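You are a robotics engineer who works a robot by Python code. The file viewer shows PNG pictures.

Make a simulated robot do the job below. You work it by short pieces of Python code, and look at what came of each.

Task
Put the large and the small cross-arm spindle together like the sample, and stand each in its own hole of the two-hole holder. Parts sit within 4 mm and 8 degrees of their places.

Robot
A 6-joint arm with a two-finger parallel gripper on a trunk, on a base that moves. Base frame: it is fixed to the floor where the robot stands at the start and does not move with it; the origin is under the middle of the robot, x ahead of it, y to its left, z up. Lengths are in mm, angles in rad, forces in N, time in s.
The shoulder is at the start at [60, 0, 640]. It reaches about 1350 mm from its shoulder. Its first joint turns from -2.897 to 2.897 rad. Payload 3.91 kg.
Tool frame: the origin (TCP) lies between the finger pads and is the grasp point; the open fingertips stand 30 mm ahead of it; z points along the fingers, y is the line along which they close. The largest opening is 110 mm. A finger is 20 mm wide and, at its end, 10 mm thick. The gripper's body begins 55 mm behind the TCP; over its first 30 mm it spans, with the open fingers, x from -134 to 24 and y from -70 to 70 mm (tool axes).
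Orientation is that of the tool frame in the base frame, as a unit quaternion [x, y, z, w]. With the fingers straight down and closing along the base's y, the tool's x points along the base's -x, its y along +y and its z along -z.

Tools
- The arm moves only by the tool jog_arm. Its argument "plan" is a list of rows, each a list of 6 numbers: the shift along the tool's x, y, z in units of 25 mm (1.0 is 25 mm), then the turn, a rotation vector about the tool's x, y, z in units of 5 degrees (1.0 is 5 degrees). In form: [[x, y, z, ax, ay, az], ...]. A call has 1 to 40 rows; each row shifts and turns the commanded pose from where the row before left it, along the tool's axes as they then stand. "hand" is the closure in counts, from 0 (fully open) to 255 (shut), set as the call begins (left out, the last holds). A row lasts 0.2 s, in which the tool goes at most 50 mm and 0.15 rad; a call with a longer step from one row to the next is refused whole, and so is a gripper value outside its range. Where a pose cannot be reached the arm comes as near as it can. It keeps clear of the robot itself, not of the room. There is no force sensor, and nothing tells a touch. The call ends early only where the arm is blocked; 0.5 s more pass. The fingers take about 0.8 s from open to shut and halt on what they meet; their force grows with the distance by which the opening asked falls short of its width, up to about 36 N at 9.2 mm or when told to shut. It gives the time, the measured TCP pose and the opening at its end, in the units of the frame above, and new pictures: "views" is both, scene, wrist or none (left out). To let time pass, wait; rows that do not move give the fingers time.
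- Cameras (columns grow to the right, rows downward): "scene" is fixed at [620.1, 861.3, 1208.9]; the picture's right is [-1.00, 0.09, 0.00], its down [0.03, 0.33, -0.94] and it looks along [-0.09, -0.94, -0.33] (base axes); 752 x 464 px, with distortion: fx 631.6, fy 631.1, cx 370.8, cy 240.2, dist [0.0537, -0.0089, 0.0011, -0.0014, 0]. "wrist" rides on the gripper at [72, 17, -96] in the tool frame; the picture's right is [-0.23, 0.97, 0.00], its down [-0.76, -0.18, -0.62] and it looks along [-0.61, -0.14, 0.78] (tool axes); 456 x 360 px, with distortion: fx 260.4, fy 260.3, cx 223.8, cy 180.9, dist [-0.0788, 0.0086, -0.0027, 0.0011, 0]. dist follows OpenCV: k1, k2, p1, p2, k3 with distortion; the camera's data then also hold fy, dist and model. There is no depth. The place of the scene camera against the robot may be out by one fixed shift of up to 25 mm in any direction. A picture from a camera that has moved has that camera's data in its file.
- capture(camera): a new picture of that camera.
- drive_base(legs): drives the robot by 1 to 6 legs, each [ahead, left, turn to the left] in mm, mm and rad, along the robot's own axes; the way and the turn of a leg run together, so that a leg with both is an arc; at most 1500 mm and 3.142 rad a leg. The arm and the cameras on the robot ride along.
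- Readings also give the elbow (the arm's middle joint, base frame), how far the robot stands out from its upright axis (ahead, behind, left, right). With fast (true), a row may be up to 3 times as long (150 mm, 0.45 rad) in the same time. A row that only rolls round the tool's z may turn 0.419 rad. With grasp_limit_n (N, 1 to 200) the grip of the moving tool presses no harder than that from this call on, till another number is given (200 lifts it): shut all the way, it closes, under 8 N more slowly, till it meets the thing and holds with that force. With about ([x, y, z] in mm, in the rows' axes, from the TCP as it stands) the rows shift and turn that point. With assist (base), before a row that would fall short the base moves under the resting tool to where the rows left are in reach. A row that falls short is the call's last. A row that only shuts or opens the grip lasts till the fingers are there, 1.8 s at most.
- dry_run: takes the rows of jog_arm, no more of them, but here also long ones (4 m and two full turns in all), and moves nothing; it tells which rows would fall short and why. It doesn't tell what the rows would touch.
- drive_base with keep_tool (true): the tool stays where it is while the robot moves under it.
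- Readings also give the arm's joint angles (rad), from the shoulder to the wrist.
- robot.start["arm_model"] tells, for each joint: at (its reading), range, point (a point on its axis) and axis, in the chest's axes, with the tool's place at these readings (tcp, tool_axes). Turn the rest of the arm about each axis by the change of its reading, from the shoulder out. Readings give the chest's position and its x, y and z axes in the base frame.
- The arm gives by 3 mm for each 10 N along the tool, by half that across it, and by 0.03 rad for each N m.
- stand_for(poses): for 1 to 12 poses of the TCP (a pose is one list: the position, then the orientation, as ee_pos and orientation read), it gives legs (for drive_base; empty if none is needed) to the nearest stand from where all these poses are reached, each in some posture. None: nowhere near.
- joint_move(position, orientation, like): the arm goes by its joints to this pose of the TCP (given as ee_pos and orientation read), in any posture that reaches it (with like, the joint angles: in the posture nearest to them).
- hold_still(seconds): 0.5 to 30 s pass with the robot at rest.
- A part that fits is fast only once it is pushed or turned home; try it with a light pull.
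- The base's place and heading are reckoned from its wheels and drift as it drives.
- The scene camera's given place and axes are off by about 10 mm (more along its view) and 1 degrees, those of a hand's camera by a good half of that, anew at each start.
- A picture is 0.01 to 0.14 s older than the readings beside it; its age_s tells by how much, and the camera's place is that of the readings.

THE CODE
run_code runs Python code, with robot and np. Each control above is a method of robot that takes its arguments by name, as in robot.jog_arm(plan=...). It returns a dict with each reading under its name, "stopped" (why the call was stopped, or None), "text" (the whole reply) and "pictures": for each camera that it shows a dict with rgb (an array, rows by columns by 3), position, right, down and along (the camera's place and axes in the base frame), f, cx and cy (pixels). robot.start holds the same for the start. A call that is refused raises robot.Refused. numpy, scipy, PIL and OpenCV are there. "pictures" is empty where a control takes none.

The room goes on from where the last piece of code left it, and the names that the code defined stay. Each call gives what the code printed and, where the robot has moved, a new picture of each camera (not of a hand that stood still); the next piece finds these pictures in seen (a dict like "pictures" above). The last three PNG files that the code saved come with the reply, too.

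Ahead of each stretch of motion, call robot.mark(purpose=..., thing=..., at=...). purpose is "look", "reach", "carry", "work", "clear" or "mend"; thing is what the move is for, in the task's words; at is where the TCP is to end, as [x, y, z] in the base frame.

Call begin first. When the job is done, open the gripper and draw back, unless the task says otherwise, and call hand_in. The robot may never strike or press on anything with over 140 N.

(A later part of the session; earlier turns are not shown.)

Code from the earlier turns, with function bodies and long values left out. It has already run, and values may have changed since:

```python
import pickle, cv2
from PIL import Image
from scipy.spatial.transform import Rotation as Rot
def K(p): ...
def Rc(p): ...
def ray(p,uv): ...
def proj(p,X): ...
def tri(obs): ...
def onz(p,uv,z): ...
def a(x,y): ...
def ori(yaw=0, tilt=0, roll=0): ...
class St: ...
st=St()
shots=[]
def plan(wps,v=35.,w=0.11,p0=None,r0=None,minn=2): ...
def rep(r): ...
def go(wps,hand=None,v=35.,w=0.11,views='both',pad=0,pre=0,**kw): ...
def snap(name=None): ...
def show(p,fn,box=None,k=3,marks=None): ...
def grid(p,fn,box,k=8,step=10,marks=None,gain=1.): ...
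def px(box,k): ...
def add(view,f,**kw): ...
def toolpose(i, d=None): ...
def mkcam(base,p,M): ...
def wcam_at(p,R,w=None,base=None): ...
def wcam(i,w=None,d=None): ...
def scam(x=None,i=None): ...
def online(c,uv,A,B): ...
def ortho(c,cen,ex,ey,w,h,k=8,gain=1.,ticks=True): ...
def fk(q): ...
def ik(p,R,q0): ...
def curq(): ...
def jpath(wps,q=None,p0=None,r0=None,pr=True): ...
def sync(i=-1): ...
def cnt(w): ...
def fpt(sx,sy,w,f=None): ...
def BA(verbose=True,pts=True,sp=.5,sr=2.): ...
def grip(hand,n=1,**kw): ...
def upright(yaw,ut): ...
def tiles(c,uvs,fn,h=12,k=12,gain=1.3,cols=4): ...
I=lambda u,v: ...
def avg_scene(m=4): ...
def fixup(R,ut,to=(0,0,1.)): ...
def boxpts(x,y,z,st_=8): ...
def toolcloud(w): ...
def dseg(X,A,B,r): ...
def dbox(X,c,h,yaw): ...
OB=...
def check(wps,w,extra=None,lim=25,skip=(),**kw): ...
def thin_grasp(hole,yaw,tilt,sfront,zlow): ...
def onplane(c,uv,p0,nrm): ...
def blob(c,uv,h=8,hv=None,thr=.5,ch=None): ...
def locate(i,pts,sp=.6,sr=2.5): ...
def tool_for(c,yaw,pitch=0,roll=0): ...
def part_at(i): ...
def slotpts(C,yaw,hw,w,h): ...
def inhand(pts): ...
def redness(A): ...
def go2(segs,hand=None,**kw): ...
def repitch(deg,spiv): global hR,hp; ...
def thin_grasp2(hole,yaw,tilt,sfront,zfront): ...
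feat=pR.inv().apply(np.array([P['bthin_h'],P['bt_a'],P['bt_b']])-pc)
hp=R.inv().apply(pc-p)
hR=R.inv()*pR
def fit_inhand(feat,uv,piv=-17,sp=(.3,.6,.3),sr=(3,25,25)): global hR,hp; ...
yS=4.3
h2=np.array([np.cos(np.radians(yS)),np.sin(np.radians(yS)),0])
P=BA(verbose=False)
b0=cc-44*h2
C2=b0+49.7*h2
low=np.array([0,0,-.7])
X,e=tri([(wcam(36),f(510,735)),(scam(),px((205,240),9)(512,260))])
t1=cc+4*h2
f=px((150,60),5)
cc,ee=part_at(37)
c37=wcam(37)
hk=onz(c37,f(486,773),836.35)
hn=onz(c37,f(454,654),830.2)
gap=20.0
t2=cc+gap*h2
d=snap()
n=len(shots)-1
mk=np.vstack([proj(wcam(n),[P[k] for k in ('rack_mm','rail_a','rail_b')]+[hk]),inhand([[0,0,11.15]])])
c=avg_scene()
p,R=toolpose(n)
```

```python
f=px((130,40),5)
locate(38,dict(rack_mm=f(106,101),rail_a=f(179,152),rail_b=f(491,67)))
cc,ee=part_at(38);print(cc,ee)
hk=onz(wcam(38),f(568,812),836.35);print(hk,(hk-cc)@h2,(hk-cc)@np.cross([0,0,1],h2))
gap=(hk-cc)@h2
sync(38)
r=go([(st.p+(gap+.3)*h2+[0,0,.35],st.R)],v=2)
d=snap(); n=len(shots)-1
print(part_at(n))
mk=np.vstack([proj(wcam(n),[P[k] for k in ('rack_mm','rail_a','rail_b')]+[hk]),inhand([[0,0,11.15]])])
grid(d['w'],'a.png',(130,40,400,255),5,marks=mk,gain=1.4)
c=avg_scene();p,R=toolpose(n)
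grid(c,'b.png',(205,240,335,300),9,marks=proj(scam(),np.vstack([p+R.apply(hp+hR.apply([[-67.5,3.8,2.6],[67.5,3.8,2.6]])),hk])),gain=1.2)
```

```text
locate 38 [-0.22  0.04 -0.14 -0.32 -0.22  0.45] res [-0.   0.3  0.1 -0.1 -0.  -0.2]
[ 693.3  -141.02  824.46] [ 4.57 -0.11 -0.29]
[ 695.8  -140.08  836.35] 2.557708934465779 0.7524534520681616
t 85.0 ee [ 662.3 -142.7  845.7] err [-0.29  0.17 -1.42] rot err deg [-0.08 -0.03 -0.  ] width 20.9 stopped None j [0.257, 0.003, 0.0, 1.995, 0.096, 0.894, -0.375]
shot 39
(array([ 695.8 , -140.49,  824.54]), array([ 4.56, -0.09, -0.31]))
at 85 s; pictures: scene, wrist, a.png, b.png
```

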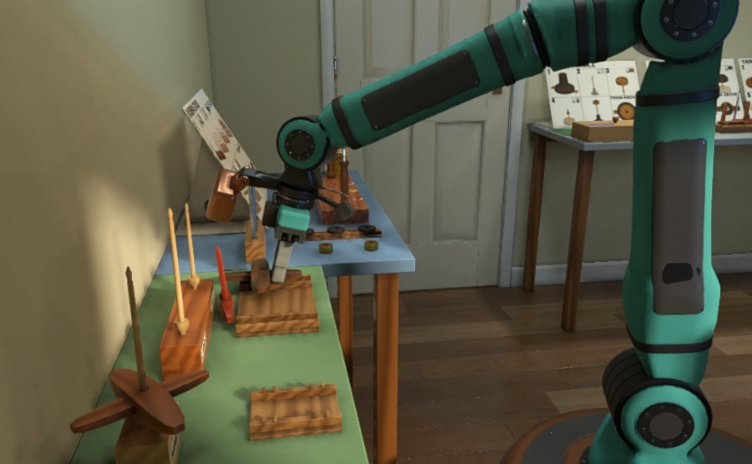

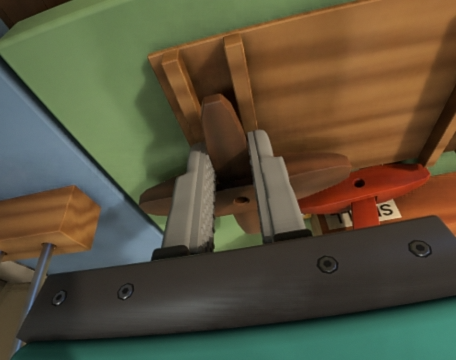

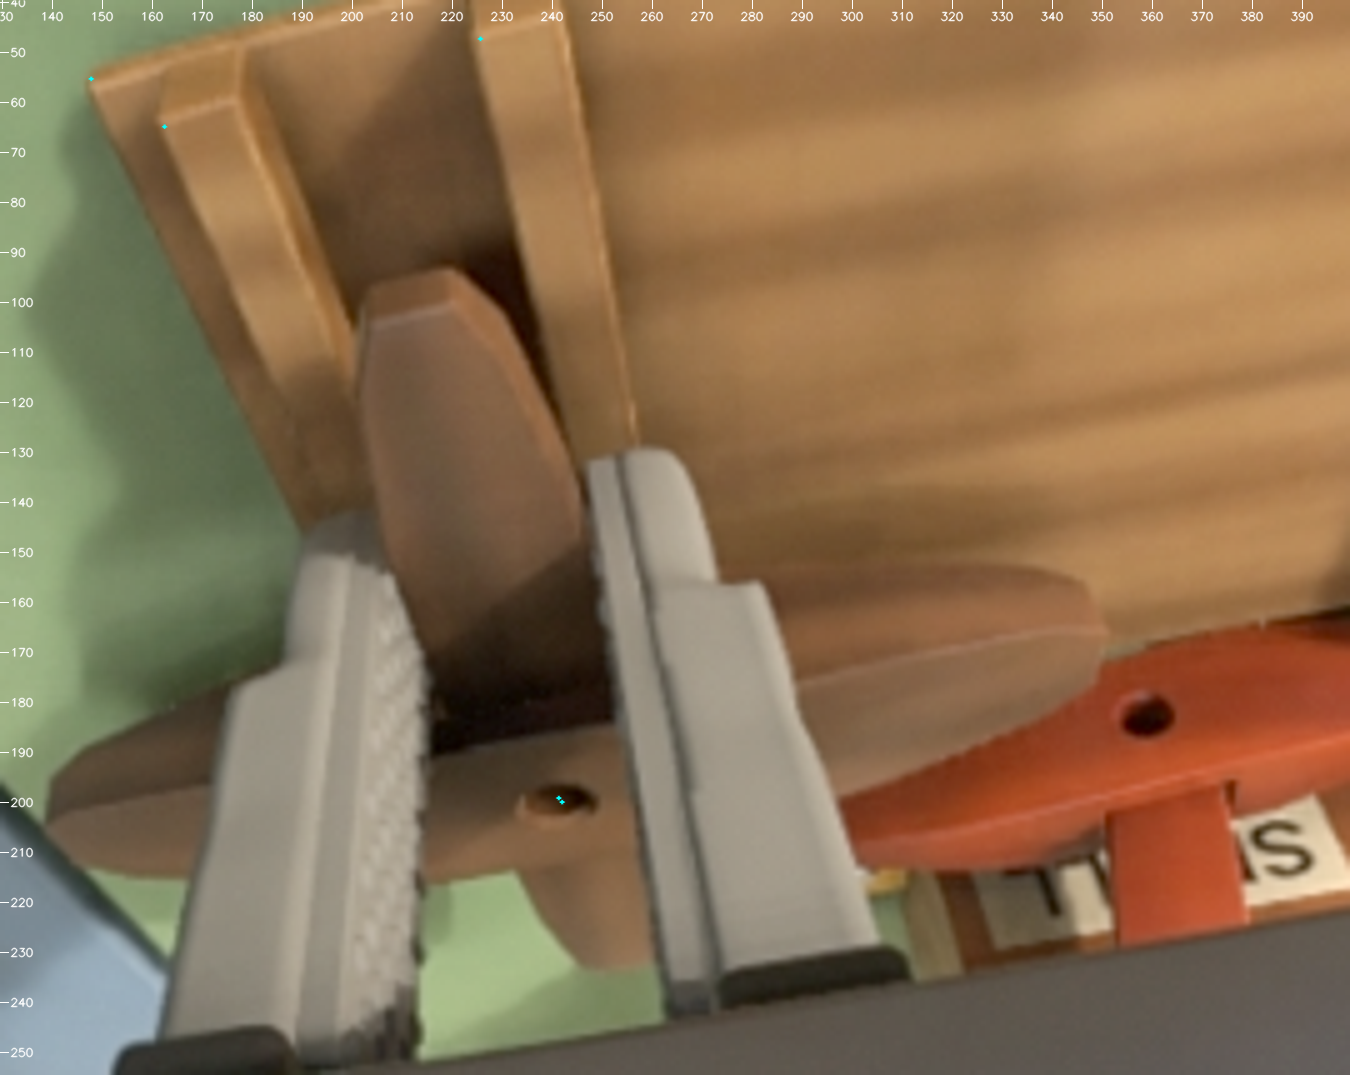

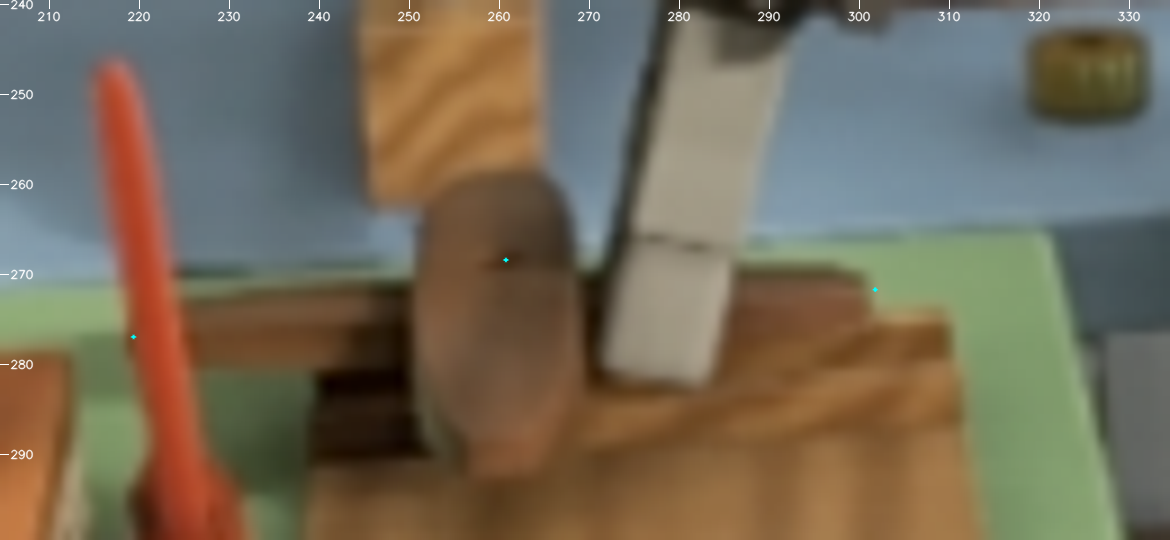

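```python
f=px((130,40),5)
locate(39,dict(rack_mm=f(86,78),rail_a=f(158,121),rail_b=f(473,37)))
hk=onz(wcam(39),f(558,803),836.35);print(hk,part_at(39))
grid(shots[39]['w'],'a.png',(290,150,450,235),8,gain=1.3)
grid(shots[36]['w'],'b.png',(290,175,450,245),8,gain=1.3)
fc=px((205,240),11)
print('hole',tri([(wcam(39),f(1147,715)),(wcam(36),px((150,80),5)(995,648))]))
o,dv=ray(scam(),fc(142,68));print('top',[(o+dv*(y-o[1])/dv[1]).round(1).tolist() for y in(-40,-50,-60)])
print('near end',onz(scam(),fc(268,884),813.5))
```

```text
locate 39 [ 0.16  0.49  0.26  0.02  0.39 -0.16] res [-0.1 -0.3  0.1  0.6  0.1 -0.2]
[ 696.56 -140.09  836.35] (array([ 695.95, -140.01,  824.78]), array([ 4.55, -0.11, -0.31]))
hole (array([725.14, -54.17, 817.72]), [0.1, 0.1])
top [[746.7, -40.0, 912.8], [748.4, -50.0, 909.3], [750.0, -60.0, 905.9]]
near end [731.54   5.03 813.5 ]
at 85 s; pictures: a.png, b.png
```

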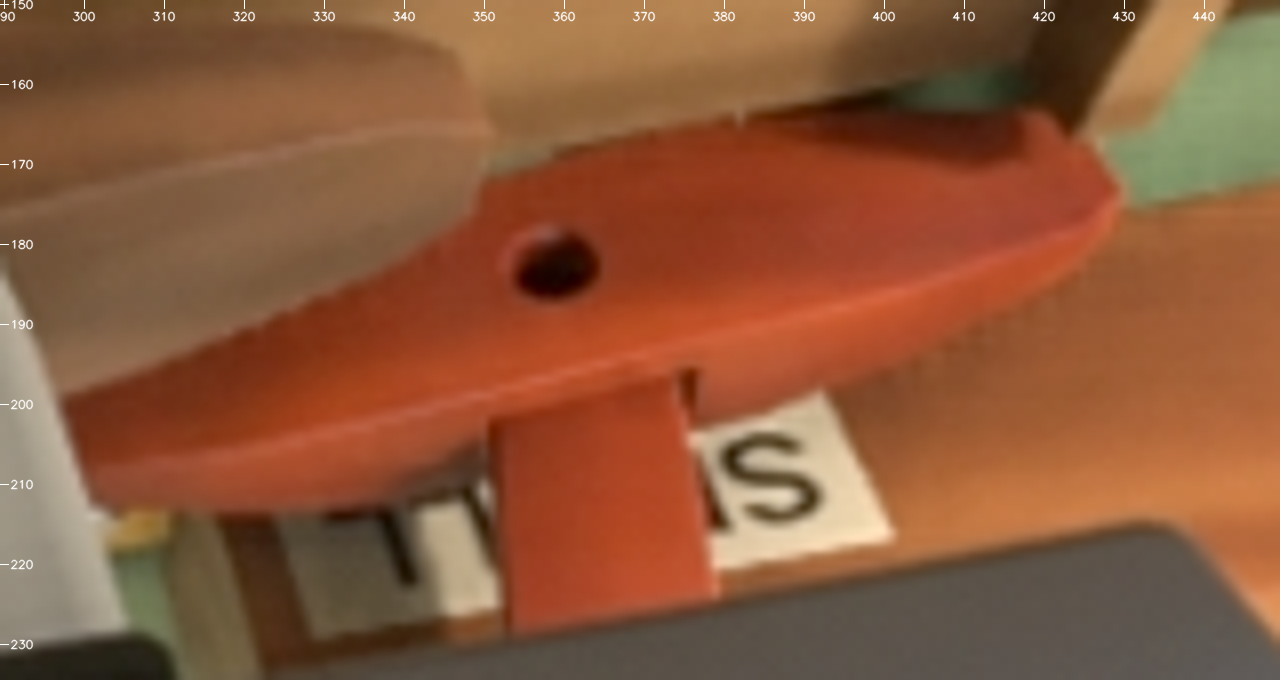

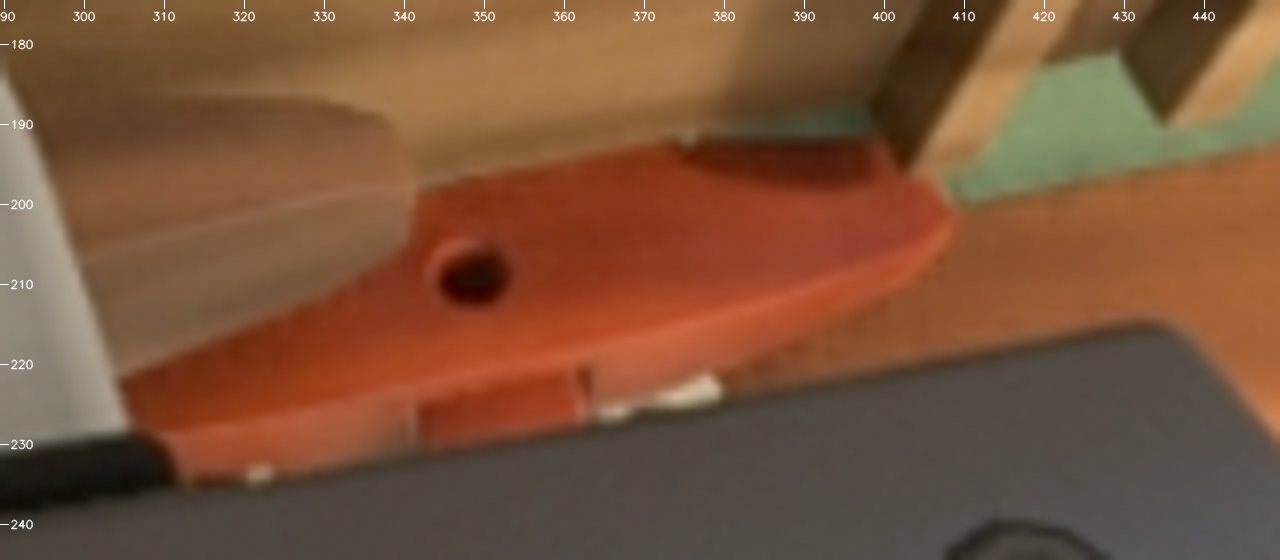

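```python
OB['redpair']=lambda X:np.minimum(dseg(X,(742,-48,806),(749,-52,902),10),dseg(X,(733,-3,813.5),(749,-92,813.5),14))
OB['Sstand']=lambda X:np.minimum(dseg(X,(786,-44,845),(786.5,-47,976),3),dseg(X,(786,-44,850),(786,-44,858),9))
def crossob(c,yaw,L,a,b,H,h):
    return lambda X:np.minimum(dbox(X,c,(a,L,H),yaw),dbox(X,c,(L,b,h),yaw))
Cb=np.array([696.4,-140.1,825.2]);yB=4.5
OB.pop('bthick',None);OB['bcross']=crossob(Cb,yB,68,14.3,10.9,11.2,5)
def corner_grasp(C,yaw,a,b,Ha,Hb,tilt=25,dz=-.7):
    t=np.radians(tilt);g1=20*np.cos(t)+(Hb-dz+20*np.sin(t))*np.tan(t);g2=20*np.cos(t)+(Ha-dz+20*np.sin(t))*np.tan(t)
    ps=np.radians(np.arange(120,150,.05));s_,c_=np.sin(ps),-np.cos(ps)
    h1=(b+g1/2*s_)/c_;h2_=(a+g2/2*c_)/s_;i=np.argmin(abs(h1-h2_));s_,c_=s_[i],c_[i]
    tt=-(g2-g1)/2*c_;e0,g0=-tt*s_,g1/2-tt*c_
    ct=np.array([10,0,29.3])+g0*np.array([-np.cos(t),0,-np.sin(t)])+e0*np.array([0,1,0])-dz*np.array([np.sin(t),0,-np.cos(t)])
    R=ori(yaw+np.degrees(ps[i]),-tilt);return C-R.apply(ct),R,2*h1[i],np.degrees(ps[i]),ct
gp,gR,wid,psi,ctool=corner_grasp(Cb,yB,13.6,10.4,9.7,4.8);print(gp,wid,psi,ctool)
sync(39)
up=st.p+[-4,0,32]
pre=gp+gR.apply([0,0,-14])+[0,0,22]
wps=[(up,st.R),((625,-140,900),ori(55,6)),((650,-125,892),ori(110,-13)),(pre,gR)]
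check(wps,76,skip=('bcross',));jpath(wps)
check([(gp,gR)],76,p0=pre,r0=gR,lim=30)
check(wps,76,lim=12)
```

```text
[ 690.62 -133.66  846.83] 59.715047676779896 131.19999999999936 [-1.32  0.57 23.25]
25 rows {('fing', 'rack'): (18.9, 0)}
25 end [ 0.12 -0.    1.96 -0.35  0.86 -2.31] min [ 0.12 -0.02  1.9  -0.35  0.86 -2.31] max [ 0.28  0.    2.    0.13  1.22 -0.37] step [0.02 0.01 0.02 0.04 0.06 0.12]
3 rows {('fing', 'rack'): (2.4, 2), ('fing', 'redpair'): (8.3, 2), ('fing', 'bcross'): (4.6, 2), ('fing', 'table'): (14.9, 2), ('rail', 'redpair'): (27.2, 2), ('prot', 'rack'): (27.0, 2)}
25 rows {('fing', 'bcross'): (3.6, 0)}
at 85 s; pictures: none, as the robot has not moved
```

```python
robot.mark(purpose='clear',thing='thin arm of the large spindle',at=[float(x) for x in up])
r=grip(cnt(34))
robot.mark(purpose='reach',thing='cross of the large spindle',at=[float(x) for x in gp])
r=go(wps,hand=cnt(76),w=.125)
d=snap(); n=len(shots)-1
mk=proj(wcam(n),[P[k] for k in P]+[Cb+[0,0,11.15]])
grid(d['w'],'a.png',(60,0,456,270),3,marks=mk,gain=1.3)
hB=np.array([np.cos(np.radians(yB)),np.sin(np.radians(yB)),0])
A=ortho(wcam(n),Cb+[0,0,4],hB,np.cross([0,0,1],hB),160,160,7,gain=1.4);A[560,:]=255;A[:,560]=255
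Image.fromarray(A).save('b.png')
```

```text
t 85.5 ee [ 662.2 -143.   845.3] err [-0.19 -0.95 -1.8 ] rot err deg [ 0.06 -0.03  0.03] width 34.0 stopped None j [0.257, 0.005, 0.0, 1.995, 0.096, 0.895, -0.375]
t 90.7 ee [ 687.2 -129.3  881.5] err [ 0.82  0.23 -0.02] rot err deg [ 0.01  0.44 -0.02] width 76.0 stopped None j [0.122, -0.005, 0.0, 1.962, -0.346, 0.864, -2.307]
shot 40
at 91 s; pictures: scene, wrist, a.png, b.png
```

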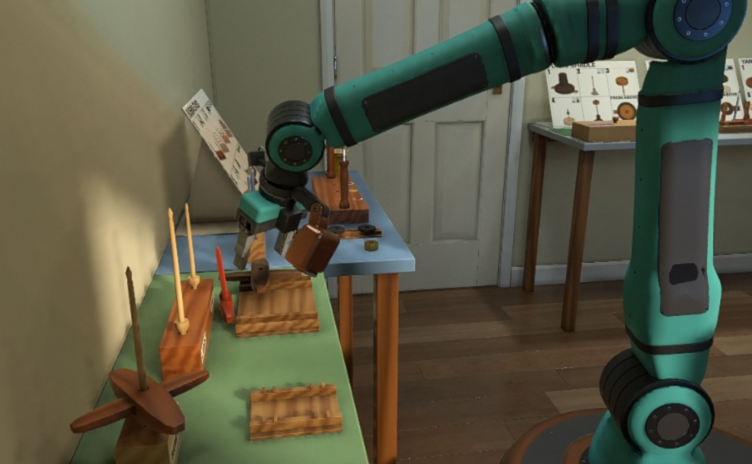

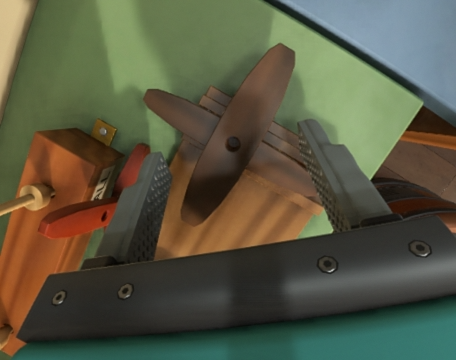

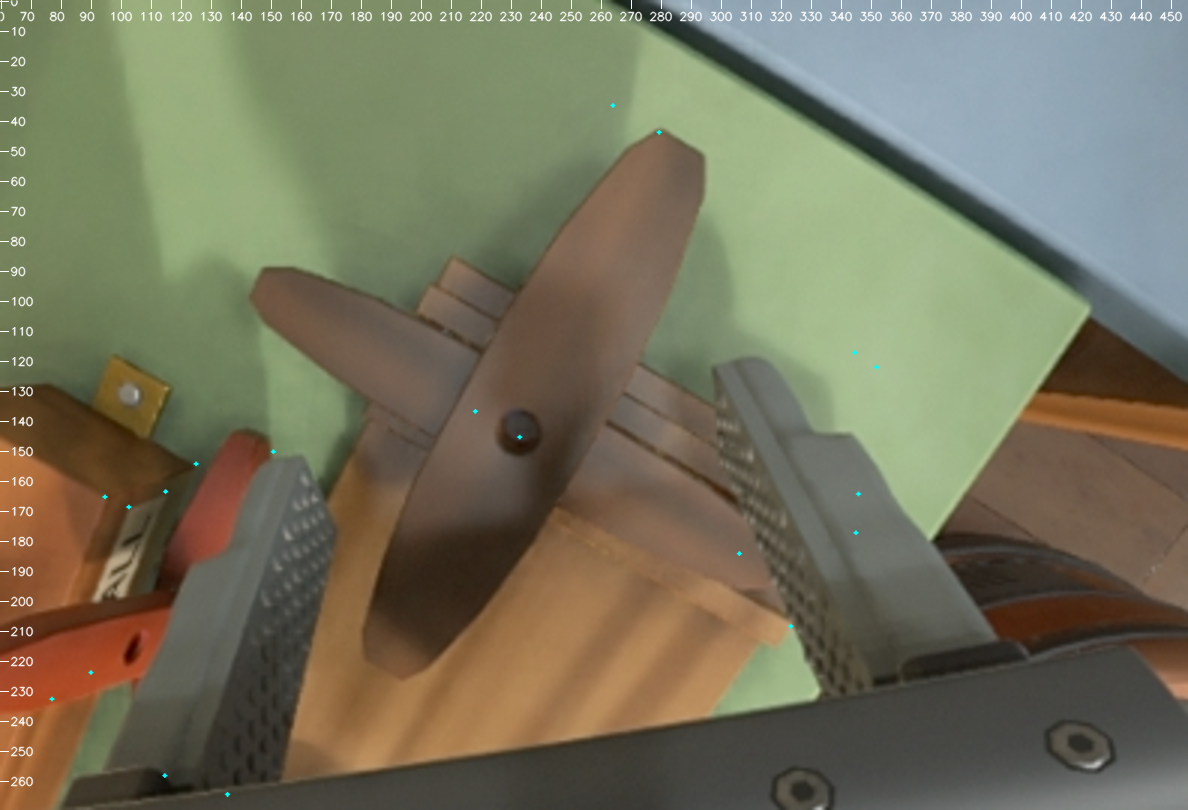

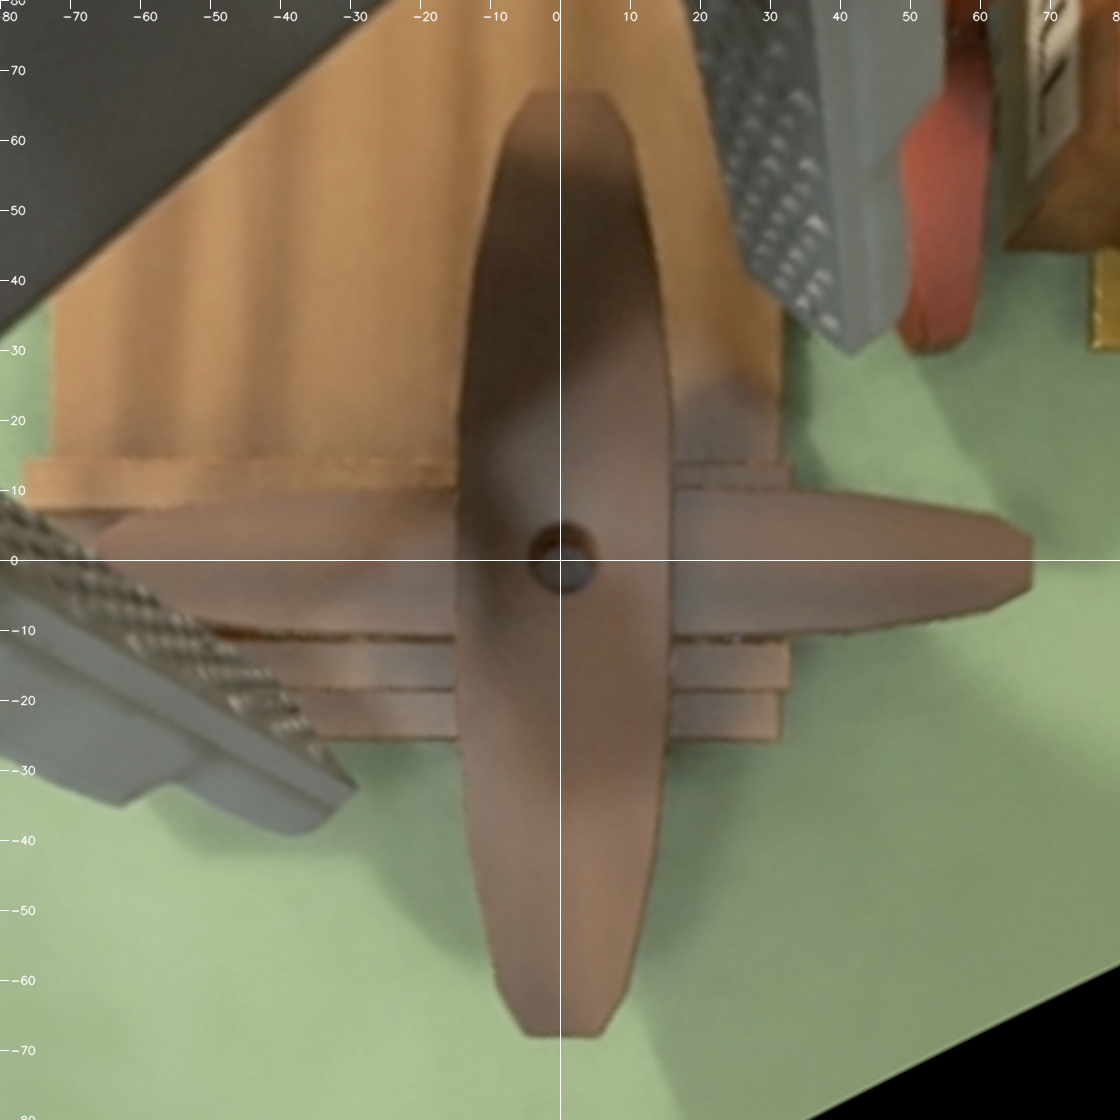

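```python
sync(40)
hk=onz(wcam(40),(232.8,143.6),836.35);print(hk)
Cb=np.array([hk[0],hk[1],825.2])
gp,gR,wid,psi,ctool=corner_grasp(Cb,yB+.2,13.8,10.3,9.7,4.8);print(gp,wid,psi,ctool)
r=go([(gp,gR)],v=12,hand=cnt(71))
d=snap(); n=len(shots)-1
p,R=toolpose(n);print(R.inv().apply(Cb-p),'lowest corner',p+R.apply([-10,0,29.3]))
ct=wcam_at(np.zeros(3),Rot.identity());upt=np.array([np.sin(np.radians(25)),0,-np.cos(np.radians(25))])
mk=np.vstack([proj(wcam(n),[Cb+[0,0,11.15],P['rail_b']]),proj(ct,[ctool+11.15*upt])])
grid(d['w'],'a.png',(100,30,380,270),5,marks=mk,gain=1.4)
```

```text
[ 696.93 -140.97  836.35]
[ 691.16 -134.52  846.83] 59.89907940897749 130.89999999999938 [-1.31  0.57 23.25]
t 92.1 ee [ 690.6 -133.7  847.7] err [-0.56  0.82  0.87] rot err deg [-0.15  0.08 -0.42] width 71.1 stopped None j [0.127, 0.021, 0.0, 2.0, -0.368, 0.798, -2.271]
shot 41
[-1.77  0.89 24.  ] lowest corner [ 693.84 -136.67  816.91]
at 92 s; pictures: scene, wrist, a.png
```

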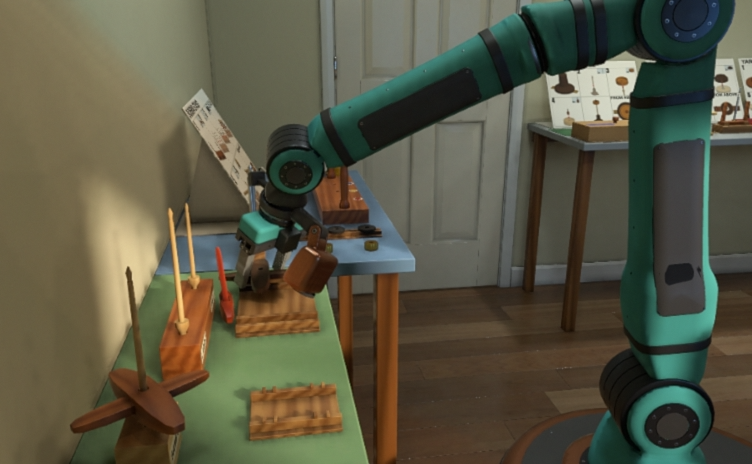

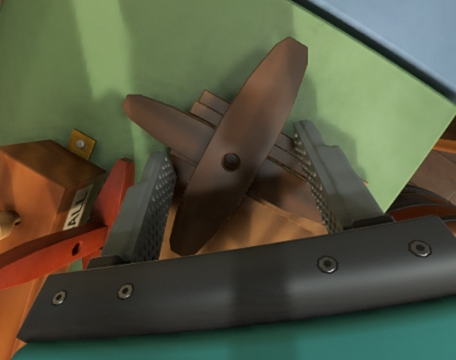

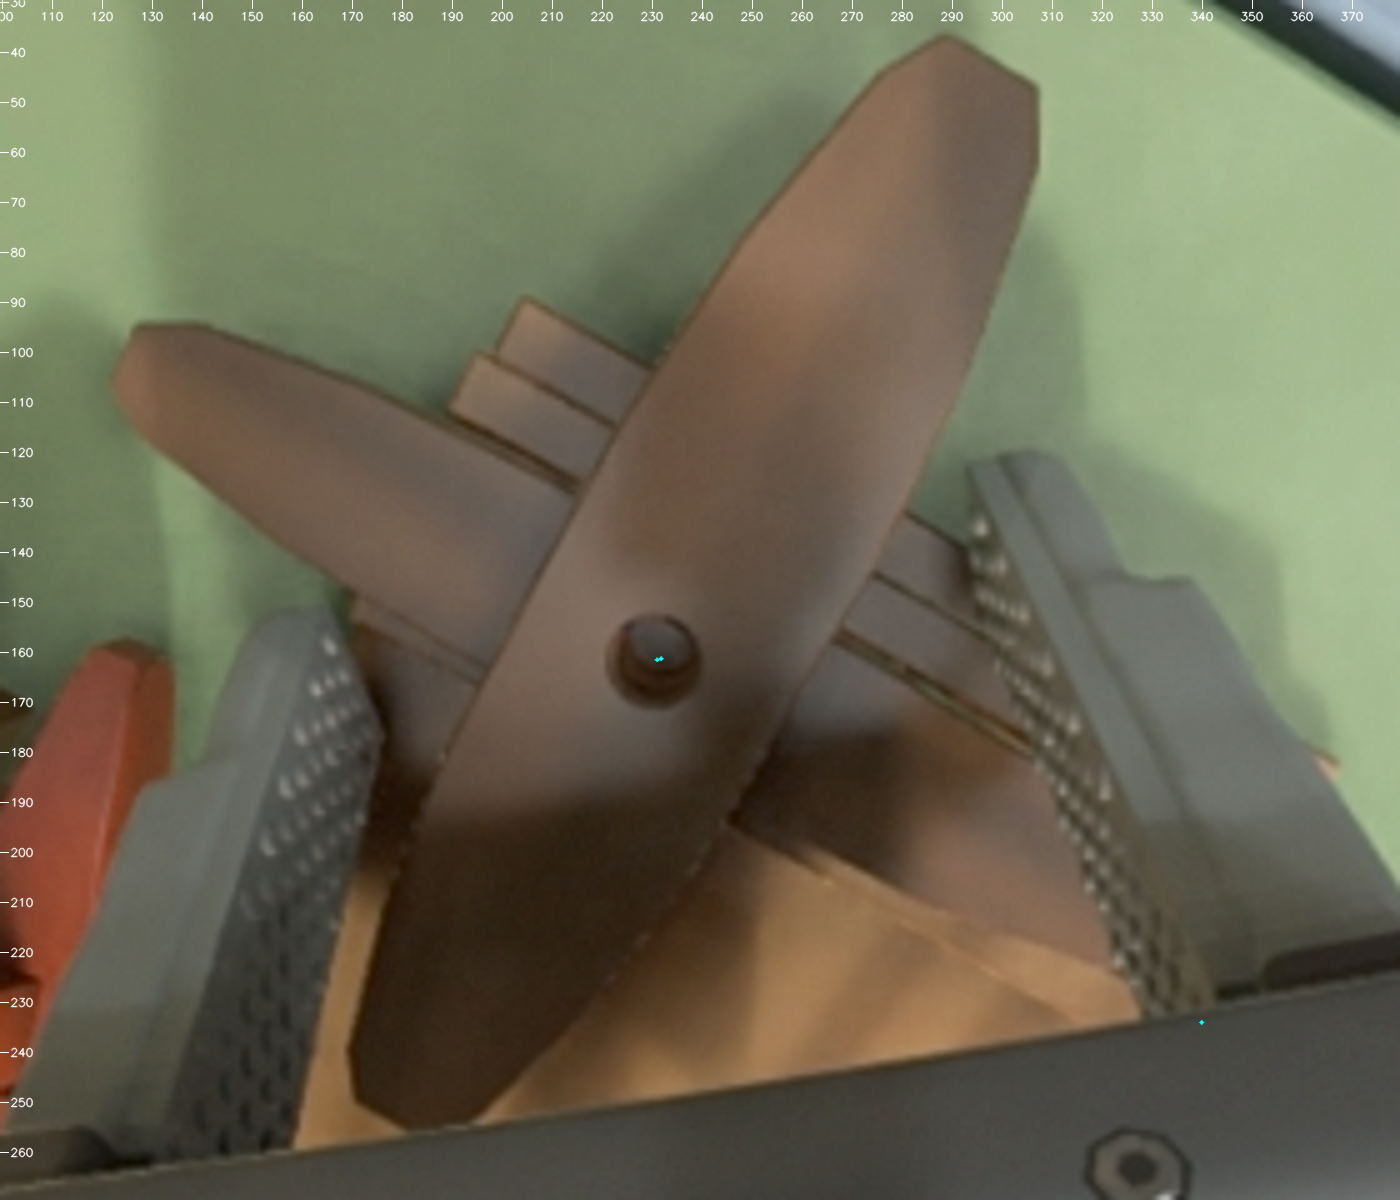

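```python
r=grip(255,grasp_limit_n=16)
d=snap(); n=len(shots)-1
grid(d['w'],'a.png',(100,30,380,270),5,marks=mk,gain=1.4)
c=avg_scene();grid(c,'b.png',(205,230,335,300),9,gain=1.3)
```

```text
t 93.6 ee [ 690.7 -133.1  846.3] err [-0.46  1.42 -0.53] rot err deg [-0.01 -0.09 -0.26] width 57.5 stopped None j [0.127, 0.019, 0.0, 2.002, -0.367, 0.796, -2.271]
shot 42
at 94 s; pictures: scene, wrist, a.png, b.png
```

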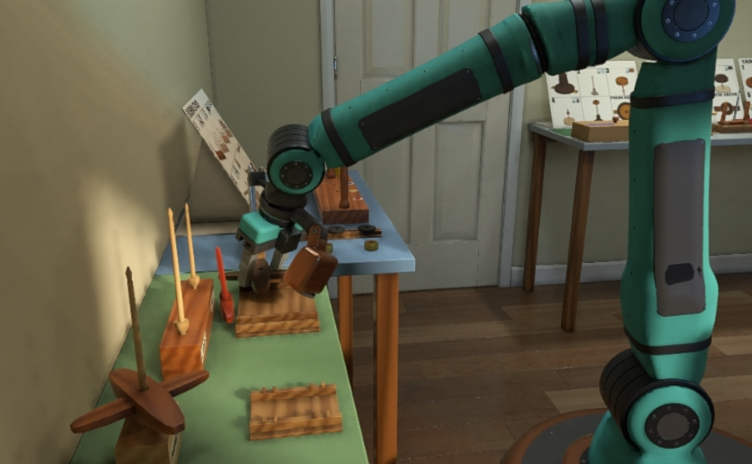

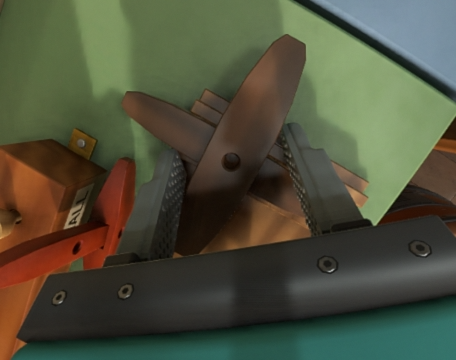

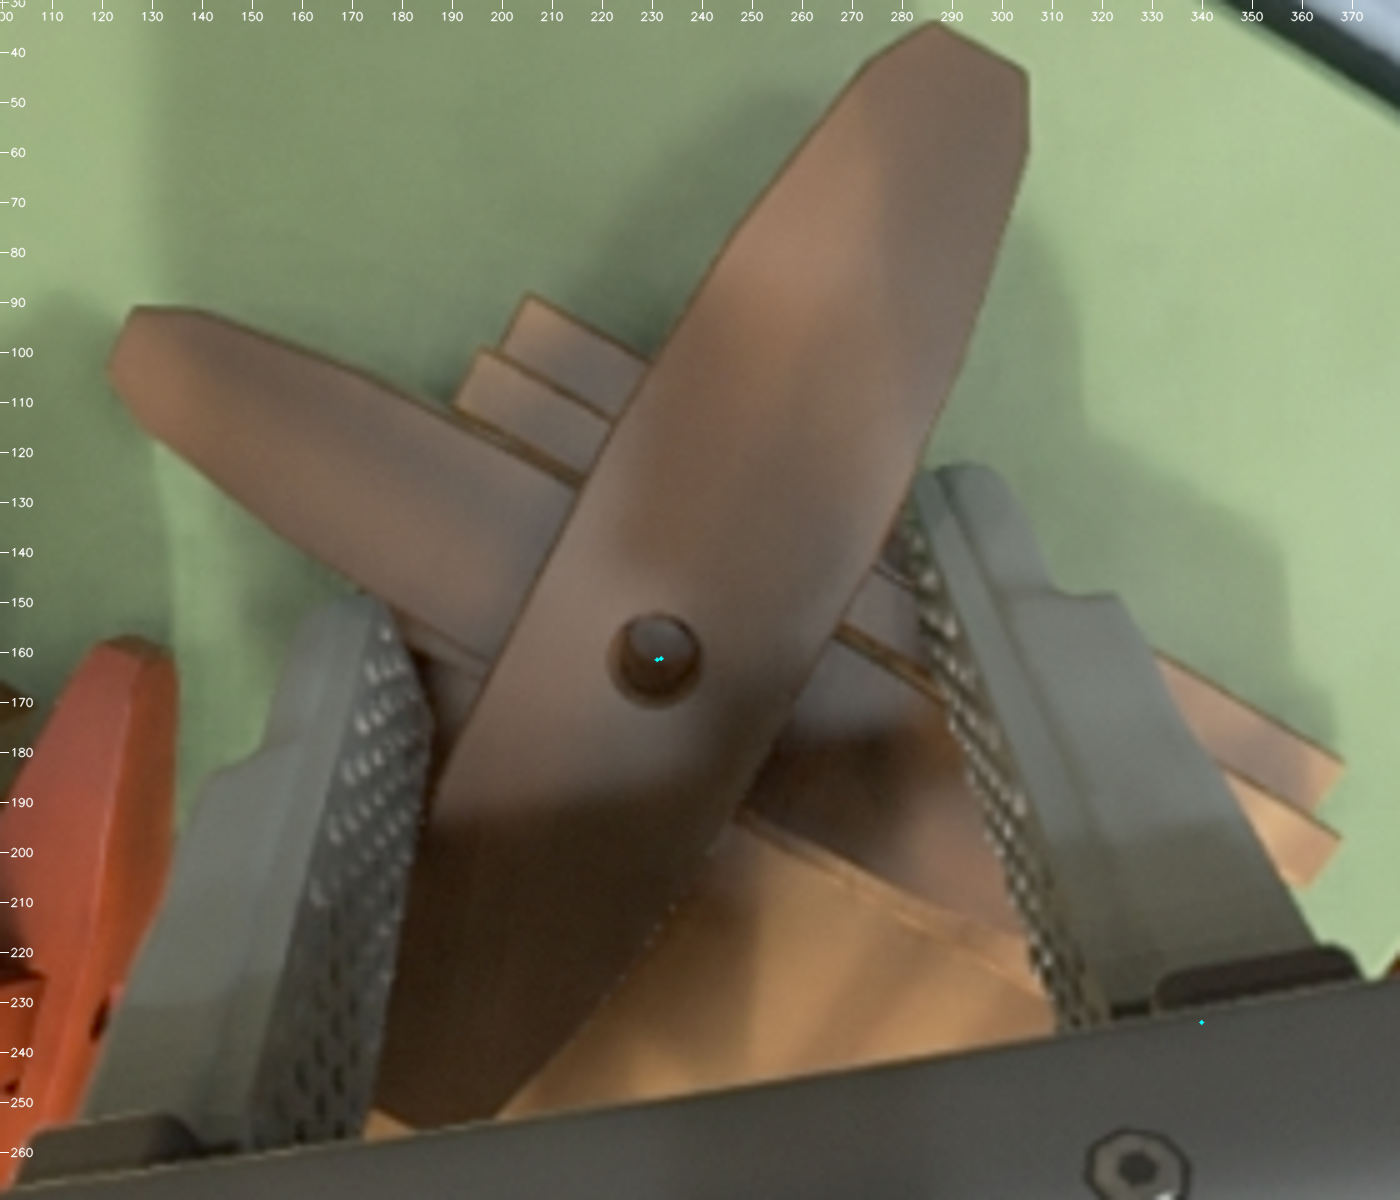

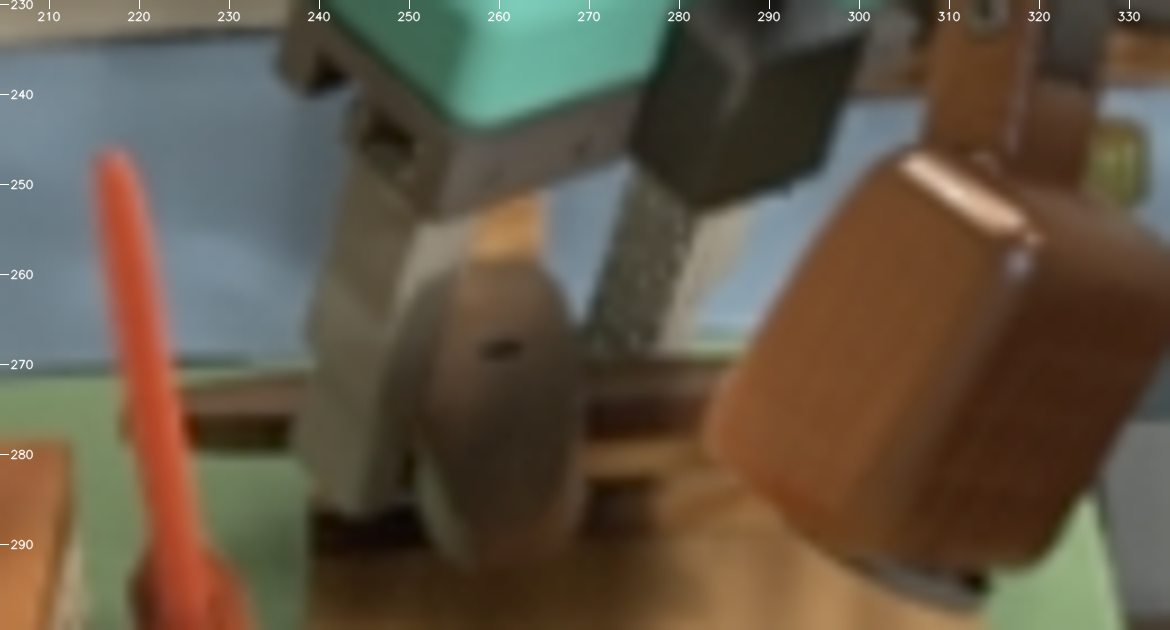

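```python
locate(42,dict(hold_t_m=tuple(proj(wcam(42),[P['hold_t_m']])[0])))  # no fixed point read here: keeps the readings
sync(42)
hk=onz(wcam(42),(230.9,161.6),836.35);Cb=np.array([hk[0],hk[1],825.2])
hp=st.R.inv().apply(Cb-st.p);hR=st.R.inv()*Rot.from_euler('z',yB,degrees=True);print(hp)
cross=hp+hR.apply(np.vstack([boxpts((-68,68),(-10,10),(-5,5),4),boxpts((-14,14),(-68,68),(-11,11),4)]))
OB.pop('bcross')
w0=tool_for(Cb+[-6,0,25],yB)
robot.mark(purpose='carry',thing='cross of the large spindle',at=[float(x) for x in w0[0]])
r=go([w0],v=12)
d=snap(); n=len(shots)-1
def sidebyside(ids,box,k,fn,gain=1.4,step=20):
    A=np.hstack([np.array(Image.fromarray((255*(shots[i]['w']['rgb']/255.)**(1/gain)).astype(np.uint8)).crop(box).resize(((box[2]-box[0])*k,(box[3]-box[1])*k),Image.BICUBIC)) for i in ids])
    for v in range(-(-box[1]//step)*step,box[3],step): cv2.line(A,(0,int((v-box[1]+.5)*k)),(A.shape[1],int((v-box[1]+.5)*k)),(255,255,0),1)
    Image.fromarray(A).save(fn)
sidebyside([42,n],(110,25,320,260),3,'a.png')
```

```text
locate 42 [0. 0. 0. 0. 0. 0.] res [0. 0.]
[-1.4   0.54 23.26]
t 95.1 ee [ 685.2 -133.3  873.1] err [0.47 0.8  1.23] rot err deg [ 0.13 -0.25 -0.03] width 54.1 stopped None j [0.129, -0.007, 0.0, 1.983, -0.349, 0.833, -2.293]
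shot 43
at 95 s; pictures: scene, wrist, a.png
```

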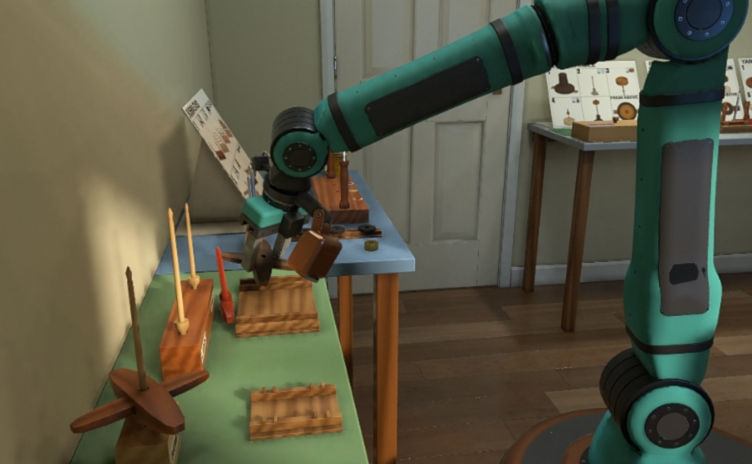

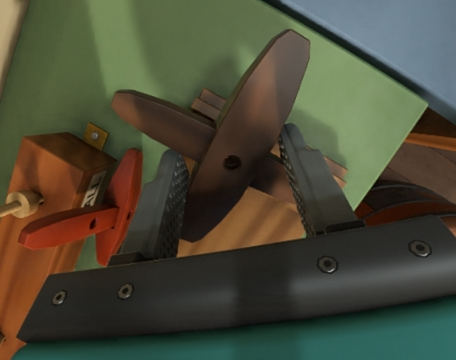

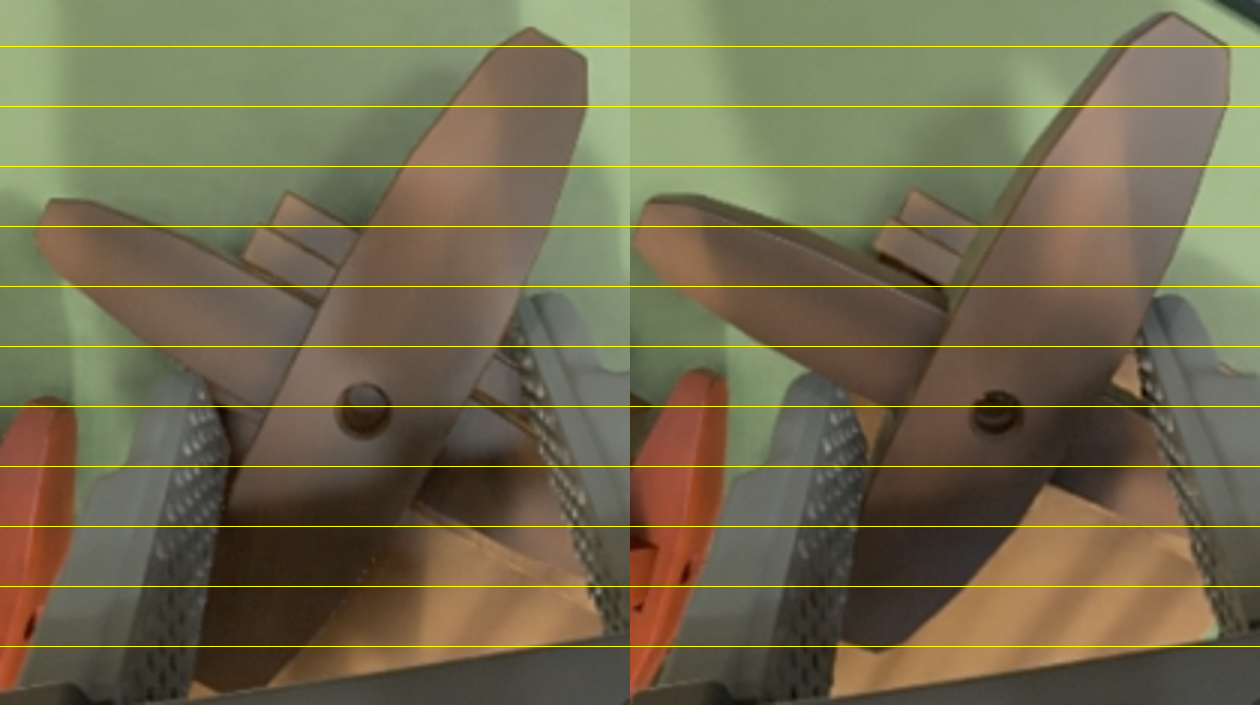

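```python
grid(shots[43]['w'],'a.png',(100,20,330,260),5,gain=1.5)
c=avg_scene();grid(c,'b.png',(205,225,315,300),10,gain=1.4)
f=px((100,30),5)
c42=wcam(42);pR=Rot.from_euler('z',yB,degrees=True)
F=[onz(c42,f(655,660),836.35),onz(c42,f(934,21),829.0),onz(c42,f(1028,72),829.0),onz(c42,f(133,308),827.8),onz(c42,f(107,368),827.8)]
featc=pR.inv().apply(np.array(F)-Cb);print(featc)
```

```text
[[  0.14   0.08  11.15]
 [  6.52 -67.58   3.8 ]
 [ -3.96 -67.83   3.8 ]
 [ 68.32  -4.66   2.6 ]
 [ 68.47   2.55   2.6 ]]
at 95 s; pictures: a.png, b.png
```

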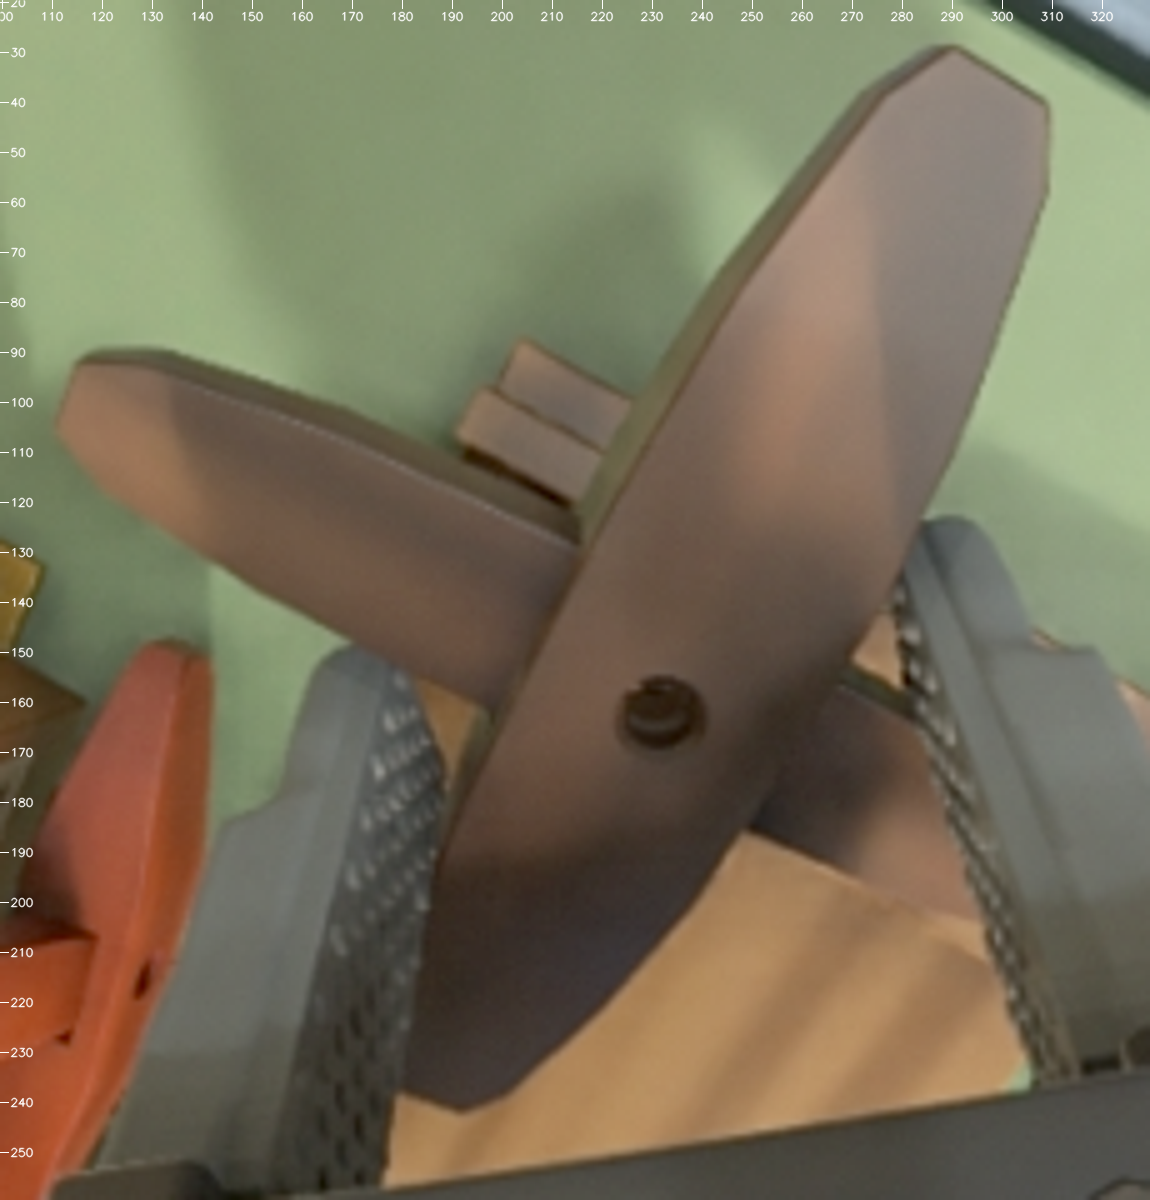

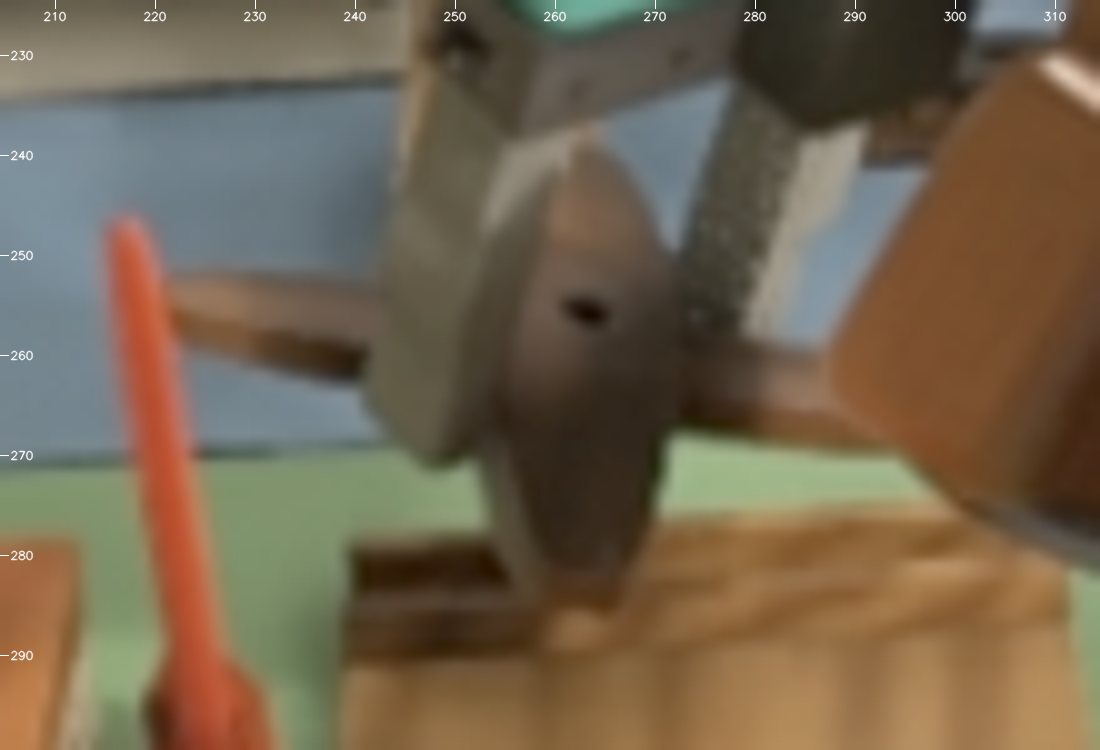

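```python
f=px((100,20),5)
hp1,hR1=hp.copy(),hR
fit_inhand(featc,[f(660,713),f(952,45),f(1048,104),f(76,364),f(56,424)],piv=0,sp=(10,10,10),sr=(500,500,500))
print(hp,hR.as_matrix(),part_at(43))
print('hole by triangulation',tri([(wcam(43),f(660,713)),(scam(),px((205,225),10)(585,311))]));p,R=toolpose(43);print(p+R.apply(hp+hR.apply([0,0,11.15])))
sync(43)
setc=np.array([690.,-140.6,825.8])
w1=tool_for(setc+[0,0,10],yB);w2=tool_for(setc,yB);print(w1[0],w2[0],'tilt',np.degrees(np.arccos(-w2[1].apply([0,0,1])[2])))
cross=hp+hR.apply(np.vstack([boxpts((-68,68),(-10,10),(-4,4),4),boxpts((-14,14),(-25,25),(-11,11),4),boxpts((-10,10),(-68,68),(-6,6),4)]))
check([w1,w2],54,extra=cross,v=6,w=.06)
```

```text
shift [ 1.91 -1.54 -3.83] turn deg [-12.57 -13.57   0.3 ] res [-0.08 -0.03 -0.02  0.06  0.05 -0.06  0.07 -0.36 -0.03  0.39]
[-0.83  0.1  27.76] [[ 0.65 -0.75  0.12]
 [-0.76 -0.65  0.04]
 [ 0.05 -0.11 -0.99]] (array([ 693.64, -141.61,  847.11]), array([  6.27,  13.74, -12.76]))
hole by triangulation (array([ 690.83, -139.62,  858.97]), [0.1, 0.1])
[ 690.8  -139.44  857.67]
[ 689.06 -138.16  863.45] [ 689.06 -138.16  853.45] tilt 6.930222755458299
Traceback (most recent call last):
  File "code80", line 11, in <module>
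    check([w1,w2],54,extra=cross,v=6,w=.06)
    ~~~~~^^^^^^^^^^^^^^^^^^^^^^^^^^^^^^^^^^
TypeError: check() got multiple values for argument 'w'
at 95 s; pictures: none, as the robot has not moved
```

```python
hp=hp+R.inv().apply([0,0,1.0])
setc=np.array([691.,-140.9,825.5])
w1=tool_for(setc+[0,0,11],yB);w2=tool_for(setc,yB)
def check(wps,wd,extra=None,lim=25,skip=(),**kw):
    rows,poses=plan(wps,**kw);cl=toolcloud(wd)
    if extra is not None: cl['held']=extra
    best={}
    for i,(p_,R_) in enumerate(poses):
        for k,v in cl.items():
            X=p_+R_.apply(v)
            for o,fn in OB.items():
                if o in skip: continue
                m=fn(X).min()
                if m<best.get((k,o),(lim,))[0]: best[(k,o)]=(round(float(m),1),i)
    print(len(rows),'rows',best)
check([w1,w2],54,extra=cross,v=6,w=.07)
robot.mark(purpose='mend',thing='cross of the large spindle, back onto the rails',at=[float(x) for x in w2[0]])
r=go([w1,w2],v=6,w=.07)
d=snap(); n=len(shots)-1
print(part_at(n))
sidebyside([43,n],(100,20,330,260),3,'a.png')
c=avg_scene();grid(c,'b.png',(205,225,315,300),10,gain=1.4,marks=proj(scam(),[[691,-140.9,836.35]]))
```

```text
9 rows {('held', 'table'): (13.1, 8), ('held', 'rack'): (0.6, 8), ('fing', 'rack'): (6.9, 8), ('held', 'redpair'): (20.8, 8), ('fing', 'table'): (19.4, 8), ('fing', 'redpair'): (24.5, 8)}
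t 97.3 ee [ 688.9 -137.5  851.8] err [-0.91  0.77 -0.4 ] rot err deg [-0.    0.23 -0.02] width 54.1 stopped None j [0.185, 0.096, 0.0, 1.869, -0.11, 1.103, -2.501]
shot 44
(array([ 690.58, -140.67,  825.49]), array([ 4.47, -0.29, -0.04]))
at 97 s; pictures: scene, wrist, a.png, b.png
```

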